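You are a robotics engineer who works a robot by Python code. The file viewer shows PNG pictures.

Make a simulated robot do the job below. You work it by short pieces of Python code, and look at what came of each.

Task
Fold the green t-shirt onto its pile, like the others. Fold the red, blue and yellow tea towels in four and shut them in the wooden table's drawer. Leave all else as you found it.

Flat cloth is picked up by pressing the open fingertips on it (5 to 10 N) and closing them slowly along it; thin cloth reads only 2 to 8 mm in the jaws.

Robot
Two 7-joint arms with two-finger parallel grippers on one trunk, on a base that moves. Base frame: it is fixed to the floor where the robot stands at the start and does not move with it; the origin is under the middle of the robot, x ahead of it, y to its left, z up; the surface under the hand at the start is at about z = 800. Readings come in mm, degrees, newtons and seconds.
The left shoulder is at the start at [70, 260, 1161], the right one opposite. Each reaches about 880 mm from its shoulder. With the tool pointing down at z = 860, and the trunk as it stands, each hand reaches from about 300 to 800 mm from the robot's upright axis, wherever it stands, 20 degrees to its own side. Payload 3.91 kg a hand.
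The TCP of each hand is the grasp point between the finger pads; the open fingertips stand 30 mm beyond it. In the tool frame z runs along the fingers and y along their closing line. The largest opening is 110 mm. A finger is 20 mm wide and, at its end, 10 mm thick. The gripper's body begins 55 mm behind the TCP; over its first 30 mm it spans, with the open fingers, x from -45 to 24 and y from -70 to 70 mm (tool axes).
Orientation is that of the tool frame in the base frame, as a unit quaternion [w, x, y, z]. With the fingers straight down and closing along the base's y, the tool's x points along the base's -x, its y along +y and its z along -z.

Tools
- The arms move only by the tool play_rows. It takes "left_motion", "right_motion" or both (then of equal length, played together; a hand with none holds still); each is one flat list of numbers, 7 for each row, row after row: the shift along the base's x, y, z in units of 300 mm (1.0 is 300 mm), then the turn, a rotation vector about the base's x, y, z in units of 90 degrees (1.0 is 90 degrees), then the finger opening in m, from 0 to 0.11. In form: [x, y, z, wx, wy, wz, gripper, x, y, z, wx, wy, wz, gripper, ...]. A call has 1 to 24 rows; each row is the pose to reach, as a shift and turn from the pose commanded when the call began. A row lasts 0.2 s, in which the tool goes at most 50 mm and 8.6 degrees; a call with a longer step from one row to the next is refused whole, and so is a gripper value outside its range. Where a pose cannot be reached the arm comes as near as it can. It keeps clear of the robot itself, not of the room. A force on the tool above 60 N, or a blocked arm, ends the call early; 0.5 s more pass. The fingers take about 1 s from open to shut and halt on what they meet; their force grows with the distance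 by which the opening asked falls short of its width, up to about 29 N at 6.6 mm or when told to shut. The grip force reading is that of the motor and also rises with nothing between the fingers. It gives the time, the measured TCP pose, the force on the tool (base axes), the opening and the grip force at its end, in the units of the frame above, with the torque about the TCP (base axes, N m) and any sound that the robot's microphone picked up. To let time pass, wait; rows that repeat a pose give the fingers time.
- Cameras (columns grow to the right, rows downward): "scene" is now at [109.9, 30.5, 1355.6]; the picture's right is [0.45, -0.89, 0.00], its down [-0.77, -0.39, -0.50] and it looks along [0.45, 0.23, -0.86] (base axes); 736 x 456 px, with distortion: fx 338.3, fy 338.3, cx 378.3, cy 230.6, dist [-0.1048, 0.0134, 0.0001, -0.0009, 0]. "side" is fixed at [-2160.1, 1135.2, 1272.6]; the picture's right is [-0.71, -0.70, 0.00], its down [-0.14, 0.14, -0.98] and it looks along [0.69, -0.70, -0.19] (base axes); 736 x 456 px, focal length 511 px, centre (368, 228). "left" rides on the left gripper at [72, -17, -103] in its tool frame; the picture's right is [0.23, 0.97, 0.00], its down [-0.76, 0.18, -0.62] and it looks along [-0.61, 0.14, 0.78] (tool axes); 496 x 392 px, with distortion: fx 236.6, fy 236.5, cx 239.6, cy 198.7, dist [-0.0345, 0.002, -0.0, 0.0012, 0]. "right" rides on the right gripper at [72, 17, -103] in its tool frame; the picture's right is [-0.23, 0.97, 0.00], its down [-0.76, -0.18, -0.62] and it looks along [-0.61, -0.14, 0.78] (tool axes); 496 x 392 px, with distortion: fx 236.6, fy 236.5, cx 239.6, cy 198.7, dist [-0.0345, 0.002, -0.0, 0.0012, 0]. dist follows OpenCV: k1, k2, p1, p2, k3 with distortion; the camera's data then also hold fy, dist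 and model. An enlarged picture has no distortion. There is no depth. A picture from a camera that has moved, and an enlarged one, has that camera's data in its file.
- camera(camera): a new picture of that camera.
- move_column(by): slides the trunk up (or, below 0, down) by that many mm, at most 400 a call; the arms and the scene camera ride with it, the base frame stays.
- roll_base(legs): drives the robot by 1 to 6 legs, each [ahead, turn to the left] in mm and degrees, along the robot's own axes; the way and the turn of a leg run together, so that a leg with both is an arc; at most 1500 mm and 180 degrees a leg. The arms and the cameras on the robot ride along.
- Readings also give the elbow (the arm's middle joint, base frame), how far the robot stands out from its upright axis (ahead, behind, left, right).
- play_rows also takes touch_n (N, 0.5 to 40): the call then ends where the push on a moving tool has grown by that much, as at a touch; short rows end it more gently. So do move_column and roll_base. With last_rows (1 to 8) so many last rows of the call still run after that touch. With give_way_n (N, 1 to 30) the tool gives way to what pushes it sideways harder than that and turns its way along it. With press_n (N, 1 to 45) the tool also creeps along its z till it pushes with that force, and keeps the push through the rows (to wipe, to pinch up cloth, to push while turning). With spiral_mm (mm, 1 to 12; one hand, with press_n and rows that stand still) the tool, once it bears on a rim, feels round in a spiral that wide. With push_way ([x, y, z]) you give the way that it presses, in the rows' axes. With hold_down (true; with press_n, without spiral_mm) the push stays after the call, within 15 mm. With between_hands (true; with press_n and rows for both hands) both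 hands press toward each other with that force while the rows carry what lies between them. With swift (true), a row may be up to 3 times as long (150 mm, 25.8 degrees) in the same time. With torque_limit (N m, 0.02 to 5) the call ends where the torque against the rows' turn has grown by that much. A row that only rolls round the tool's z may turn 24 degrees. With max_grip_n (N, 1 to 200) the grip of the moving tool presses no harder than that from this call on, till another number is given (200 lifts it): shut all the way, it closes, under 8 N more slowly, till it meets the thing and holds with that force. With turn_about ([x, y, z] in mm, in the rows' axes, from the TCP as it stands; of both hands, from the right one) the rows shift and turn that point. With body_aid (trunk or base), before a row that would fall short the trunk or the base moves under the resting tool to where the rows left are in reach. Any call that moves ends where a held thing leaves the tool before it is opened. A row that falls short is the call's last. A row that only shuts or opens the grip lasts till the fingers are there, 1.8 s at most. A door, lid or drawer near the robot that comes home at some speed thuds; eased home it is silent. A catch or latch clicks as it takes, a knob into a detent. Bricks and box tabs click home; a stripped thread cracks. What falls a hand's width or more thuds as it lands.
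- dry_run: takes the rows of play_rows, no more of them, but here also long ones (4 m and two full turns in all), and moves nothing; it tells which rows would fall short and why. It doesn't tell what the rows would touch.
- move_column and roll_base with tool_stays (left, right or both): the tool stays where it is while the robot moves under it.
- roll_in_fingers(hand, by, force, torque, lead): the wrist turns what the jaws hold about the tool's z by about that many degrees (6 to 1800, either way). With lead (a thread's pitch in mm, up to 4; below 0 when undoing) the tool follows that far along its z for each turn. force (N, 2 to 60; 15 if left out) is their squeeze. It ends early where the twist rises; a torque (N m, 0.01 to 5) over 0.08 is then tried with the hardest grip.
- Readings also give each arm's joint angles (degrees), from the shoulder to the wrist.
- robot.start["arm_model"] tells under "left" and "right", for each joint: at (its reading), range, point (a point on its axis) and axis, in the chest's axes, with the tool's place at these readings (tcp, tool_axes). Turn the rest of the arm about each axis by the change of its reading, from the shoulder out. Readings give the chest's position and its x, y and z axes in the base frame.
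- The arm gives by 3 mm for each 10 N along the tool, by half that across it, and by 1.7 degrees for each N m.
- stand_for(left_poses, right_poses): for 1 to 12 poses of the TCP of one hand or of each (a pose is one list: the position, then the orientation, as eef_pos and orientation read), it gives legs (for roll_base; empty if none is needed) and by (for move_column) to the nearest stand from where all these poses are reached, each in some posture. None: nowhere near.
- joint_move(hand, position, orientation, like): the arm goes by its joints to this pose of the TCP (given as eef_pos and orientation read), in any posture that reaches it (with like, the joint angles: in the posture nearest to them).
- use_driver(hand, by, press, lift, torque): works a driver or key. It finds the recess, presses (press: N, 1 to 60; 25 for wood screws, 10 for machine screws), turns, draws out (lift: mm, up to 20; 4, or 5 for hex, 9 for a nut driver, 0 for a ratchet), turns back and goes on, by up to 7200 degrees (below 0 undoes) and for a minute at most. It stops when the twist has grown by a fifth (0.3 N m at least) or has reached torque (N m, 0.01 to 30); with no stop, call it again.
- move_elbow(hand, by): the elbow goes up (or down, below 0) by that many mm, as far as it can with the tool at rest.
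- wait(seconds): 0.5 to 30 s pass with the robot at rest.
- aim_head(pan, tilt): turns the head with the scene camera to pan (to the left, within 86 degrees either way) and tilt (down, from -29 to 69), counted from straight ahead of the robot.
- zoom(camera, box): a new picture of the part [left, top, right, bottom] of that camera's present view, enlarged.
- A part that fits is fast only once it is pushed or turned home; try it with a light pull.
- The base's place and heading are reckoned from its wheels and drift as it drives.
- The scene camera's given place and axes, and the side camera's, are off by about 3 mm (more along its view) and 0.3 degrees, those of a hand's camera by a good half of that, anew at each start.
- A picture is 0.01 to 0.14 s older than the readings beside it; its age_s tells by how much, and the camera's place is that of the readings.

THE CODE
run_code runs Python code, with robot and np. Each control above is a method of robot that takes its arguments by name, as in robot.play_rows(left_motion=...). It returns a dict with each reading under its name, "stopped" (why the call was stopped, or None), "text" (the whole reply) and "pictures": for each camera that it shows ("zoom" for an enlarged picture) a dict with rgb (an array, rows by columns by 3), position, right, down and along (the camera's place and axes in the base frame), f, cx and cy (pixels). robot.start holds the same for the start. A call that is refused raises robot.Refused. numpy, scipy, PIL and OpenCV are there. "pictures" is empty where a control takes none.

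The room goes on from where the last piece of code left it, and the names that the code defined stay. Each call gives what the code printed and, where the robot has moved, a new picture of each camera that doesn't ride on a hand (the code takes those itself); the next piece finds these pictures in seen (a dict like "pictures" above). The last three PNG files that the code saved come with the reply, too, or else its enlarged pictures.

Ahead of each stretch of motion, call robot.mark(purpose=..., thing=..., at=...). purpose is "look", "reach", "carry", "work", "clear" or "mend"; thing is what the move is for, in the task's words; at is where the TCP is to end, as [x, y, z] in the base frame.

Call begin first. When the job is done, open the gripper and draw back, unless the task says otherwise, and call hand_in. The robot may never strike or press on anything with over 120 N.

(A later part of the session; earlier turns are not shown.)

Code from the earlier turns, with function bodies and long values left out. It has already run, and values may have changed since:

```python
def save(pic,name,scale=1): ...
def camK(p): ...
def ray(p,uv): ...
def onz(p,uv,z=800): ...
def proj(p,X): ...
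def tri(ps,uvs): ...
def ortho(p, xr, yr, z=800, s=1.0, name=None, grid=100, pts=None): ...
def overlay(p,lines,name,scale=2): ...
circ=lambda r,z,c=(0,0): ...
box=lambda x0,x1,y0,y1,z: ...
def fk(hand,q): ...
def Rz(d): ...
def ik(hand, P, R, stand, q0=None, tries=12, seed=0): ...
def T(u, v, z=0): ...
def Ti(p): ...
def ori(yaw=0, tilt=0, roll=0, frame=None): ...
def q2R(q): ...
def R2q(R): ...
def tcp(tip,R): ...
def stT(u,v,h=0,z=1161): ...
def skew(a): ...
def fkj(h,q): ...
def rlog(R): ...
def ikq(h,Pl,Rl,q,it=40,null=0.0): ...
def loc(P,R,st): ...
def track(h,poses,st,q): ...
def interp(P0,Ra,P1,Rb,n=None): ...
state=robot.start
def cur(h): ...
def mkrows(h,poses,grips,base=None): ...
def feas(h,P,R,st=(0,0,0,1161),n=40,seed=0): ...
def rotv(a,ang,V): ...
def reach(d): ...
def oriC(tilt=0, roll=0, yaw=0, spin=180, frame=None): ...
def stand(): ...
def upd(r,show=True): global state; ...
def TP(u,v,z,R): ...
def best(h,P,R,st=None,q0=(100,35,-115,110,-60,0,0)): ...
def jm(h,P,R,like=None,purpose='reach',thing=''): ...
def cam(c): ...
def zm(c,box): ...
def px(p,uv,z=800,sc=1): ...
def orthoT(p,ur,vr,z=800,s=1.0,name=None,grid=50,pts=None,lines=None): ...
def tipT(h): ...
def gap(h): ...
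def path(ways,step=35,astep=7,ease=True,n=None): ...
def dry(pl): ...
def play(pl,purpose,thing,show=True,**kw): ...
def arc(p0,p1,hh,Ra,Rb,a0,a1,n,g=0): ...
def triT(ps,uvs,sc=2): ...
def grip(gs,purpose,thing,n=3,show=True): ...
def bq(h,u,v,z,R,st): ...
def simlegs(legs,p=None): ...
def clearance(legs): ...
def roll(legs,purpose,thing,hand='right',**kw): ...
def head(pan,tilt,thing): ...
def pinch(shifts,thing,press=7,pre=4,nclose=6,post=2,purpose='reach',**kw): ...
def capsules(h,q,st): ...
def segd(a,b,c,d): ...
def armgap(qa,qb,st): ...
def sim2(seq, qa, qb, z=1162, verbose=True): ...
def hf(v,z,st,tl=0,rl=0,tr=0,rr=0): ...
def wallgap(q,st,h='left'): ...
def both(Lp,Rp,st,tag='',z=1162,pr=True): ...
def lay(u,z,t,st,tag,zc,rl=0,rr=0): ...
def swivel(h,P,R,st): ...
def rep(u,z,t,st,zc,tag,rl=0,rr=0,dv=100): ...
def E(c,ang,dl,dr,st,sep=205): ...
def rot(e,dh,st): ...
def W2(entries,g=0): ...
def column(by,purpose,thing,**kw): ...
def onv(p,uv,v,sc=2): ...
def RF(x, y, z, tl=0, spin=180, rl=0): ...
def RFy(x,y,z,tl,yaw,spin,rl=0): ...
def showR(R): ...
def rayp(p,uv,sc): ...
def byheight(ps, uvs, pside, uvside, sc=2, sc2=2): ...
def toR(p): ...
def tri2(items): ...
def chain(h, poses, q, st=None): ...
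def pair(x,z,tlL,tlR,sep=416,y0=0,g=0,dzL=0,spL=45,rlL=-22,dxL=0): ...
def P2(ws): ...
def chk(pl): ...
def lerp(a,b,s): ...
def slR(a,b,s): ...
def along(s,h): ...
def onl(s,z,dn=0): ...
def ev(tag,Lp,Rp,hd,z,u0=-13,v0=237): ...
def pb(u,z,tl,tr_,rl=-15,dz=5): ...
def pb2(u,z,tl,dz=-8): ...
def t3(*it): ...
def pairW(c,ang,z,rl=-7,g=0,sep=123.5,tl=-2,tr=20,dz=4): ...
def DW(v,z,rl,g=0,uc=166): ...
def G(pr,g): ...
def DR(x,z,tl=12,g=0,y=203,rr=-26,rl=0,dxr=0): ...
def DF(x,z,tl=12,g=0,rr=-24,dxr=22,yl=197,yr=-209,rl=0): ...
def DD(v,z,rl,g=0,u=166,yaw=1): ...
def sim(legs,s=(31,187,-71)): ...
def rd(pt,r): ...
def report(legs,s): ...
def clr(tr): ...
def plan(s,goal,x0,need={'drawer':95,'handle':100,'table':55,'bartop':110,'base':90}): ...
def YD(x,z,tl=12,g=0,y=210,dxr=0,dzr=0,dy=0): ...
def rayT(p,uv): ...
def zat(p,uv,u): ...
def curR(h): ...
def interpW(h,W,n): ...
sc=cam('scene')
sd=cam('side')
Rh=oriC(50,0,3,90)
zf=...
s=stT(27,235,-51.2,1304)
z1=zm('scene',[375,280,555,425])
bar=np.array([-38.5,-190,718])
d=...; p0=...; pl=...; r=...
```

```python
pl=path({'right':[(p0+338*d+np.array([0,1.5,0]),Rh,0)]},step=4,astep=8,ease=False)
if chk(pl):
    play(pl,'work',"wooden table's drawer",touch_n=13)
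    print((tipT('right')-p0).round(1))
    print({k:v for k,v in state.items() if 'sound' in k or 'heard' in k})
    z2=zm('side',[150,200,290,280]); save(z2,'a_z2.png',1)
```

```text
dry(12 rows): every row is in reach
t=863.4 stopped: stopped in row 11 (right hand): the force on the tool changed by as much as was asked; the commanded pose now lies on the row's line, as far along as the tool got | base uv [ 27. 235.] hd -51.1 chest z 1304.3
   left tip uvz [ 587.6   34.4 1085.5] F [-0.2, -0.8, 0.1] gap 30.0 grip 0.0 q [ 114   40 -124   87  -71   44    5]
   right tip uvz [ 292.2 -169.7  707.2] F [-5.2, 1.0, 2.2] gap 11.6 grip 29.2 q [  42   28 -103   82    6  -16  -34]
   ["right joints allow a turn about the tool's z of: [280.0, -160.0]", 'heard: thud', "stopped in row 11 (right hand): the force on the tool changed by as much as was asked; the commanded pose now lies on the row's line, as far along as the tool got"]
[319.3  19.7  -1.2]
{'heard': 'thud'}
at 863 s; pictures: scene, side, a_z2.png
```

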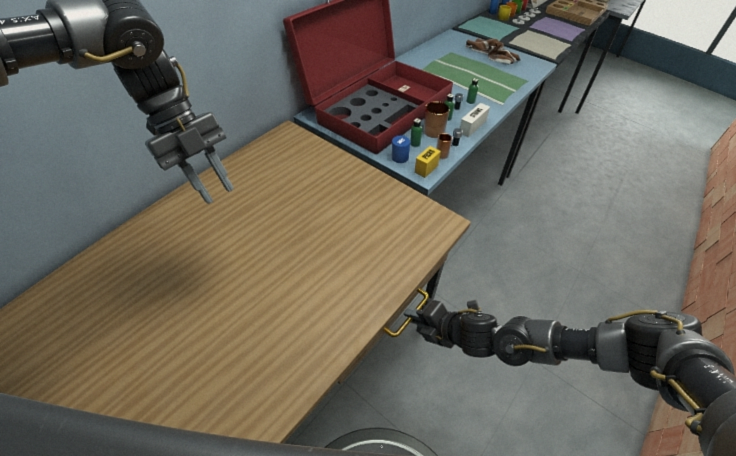

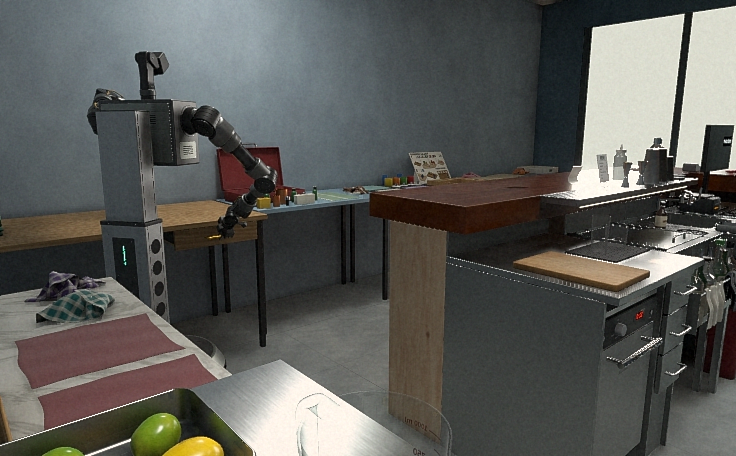

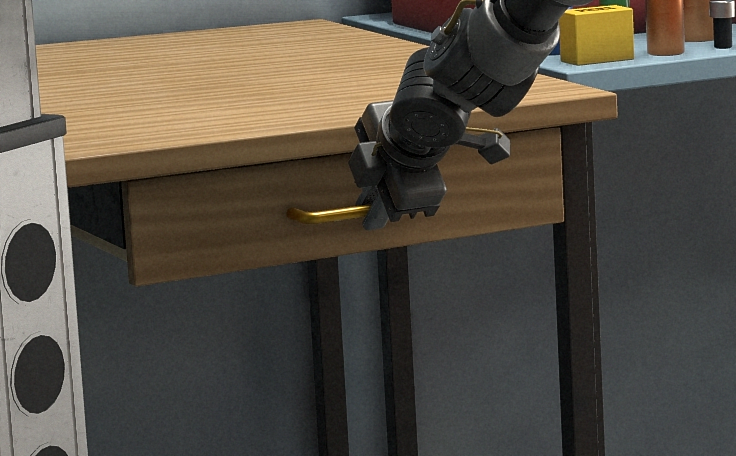

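```python
p=tipT('right')
grip({'right':30},'clear',"wooden table's drawer",n=2,show=False)
pl=path({'right':[(p-55*zf,Rh,30),(p-55*zf+np.array([-110,-10,90]),Rh,50)]},step=28,astep=8)
if chk(pl):
    play(pl,'clear',"wooden table's drawer")
    r=cam('right'); save(r,'a_right.png',2)
    o=orthoT(r,(200,380),(-320,-50),z=718,s=3,name='a_o.png',grid=20)
    z2=zm('side',[0,170,290,300]); save(z2,'a_z2.png',2)
```

```text
dry(10 rows): every row is in reach
t=867.7 stopped: None | base uv [ 27. 235.] hd -51.2 chest z 1304.1
   left tip uvz [ 588.5   32.7 1084.7] F [0.1, -0.9, 0.1] gap 30.0 grip 0.1 q [ 114   40 -124   87  -71   44    5]
   right tip uvz [ 141.6 -182.   831.9] F [0.0, 0.2, 0.3] gap 49.6 grip 0.1 q [  45   57 -105  119    8  -23  -39]
   ["right joints allow a turn about the tool's z of: [210.0, -130.0]"]
at 868 s; pictures: scene, side, a_right.png, a_o.png, a_z2.png
```

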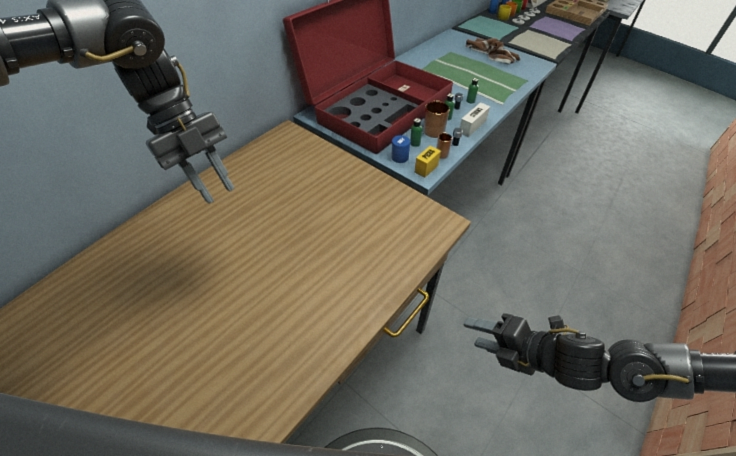

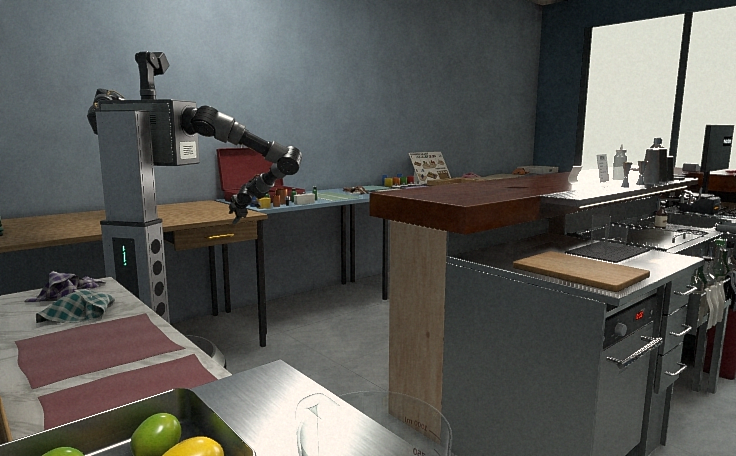

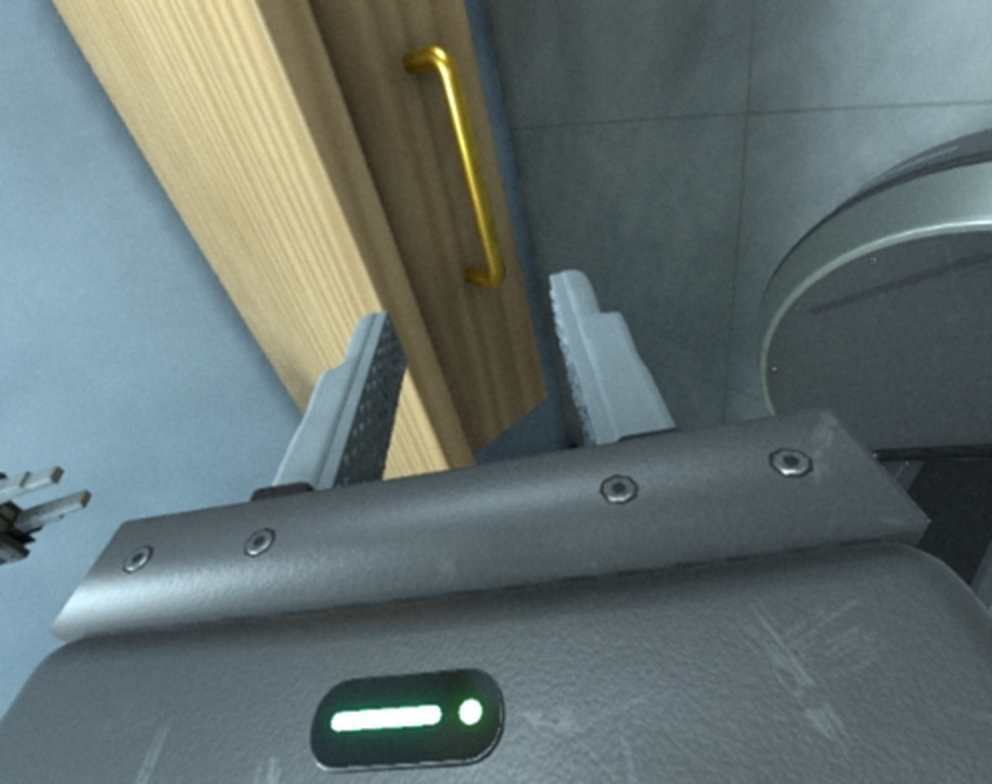

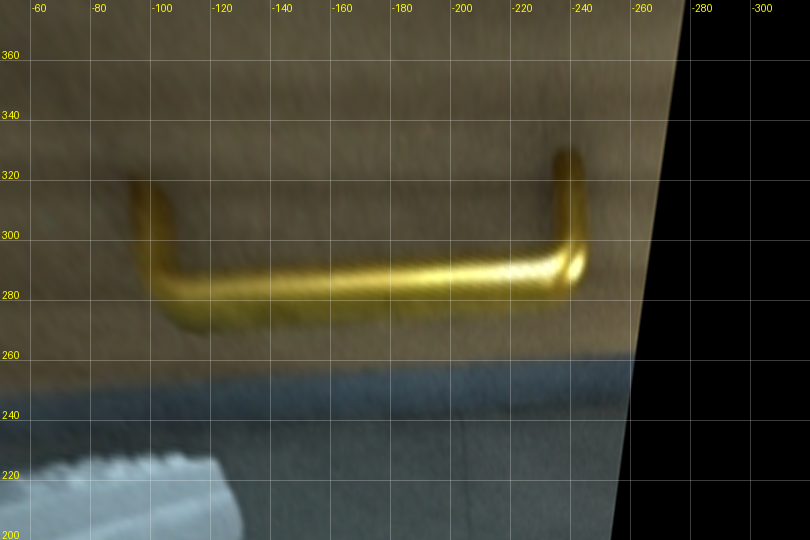

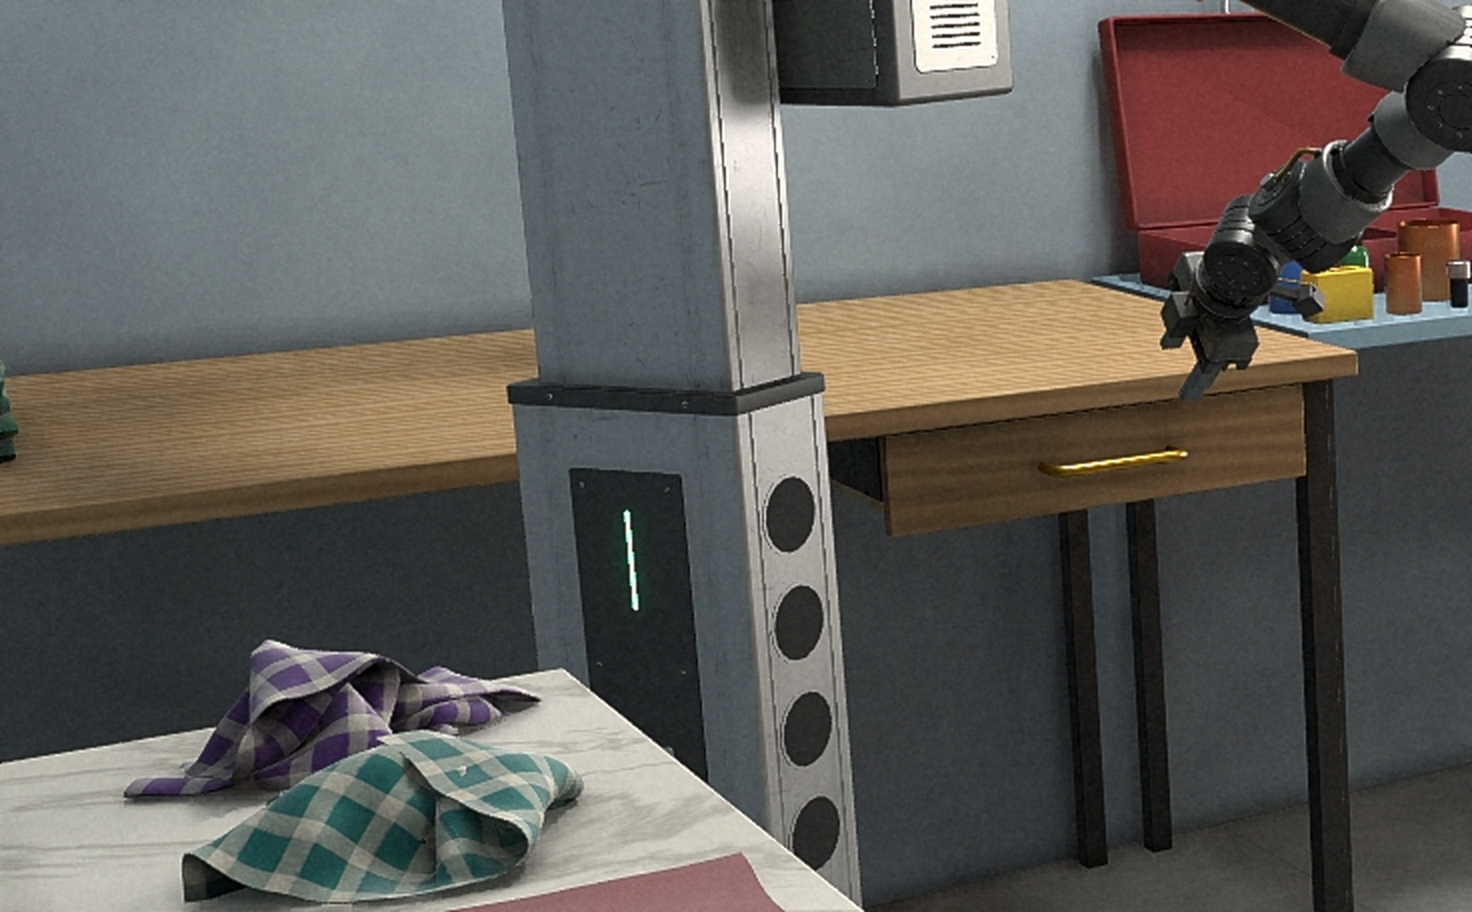

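Request:
hand_in()

```text
Handed in.
```

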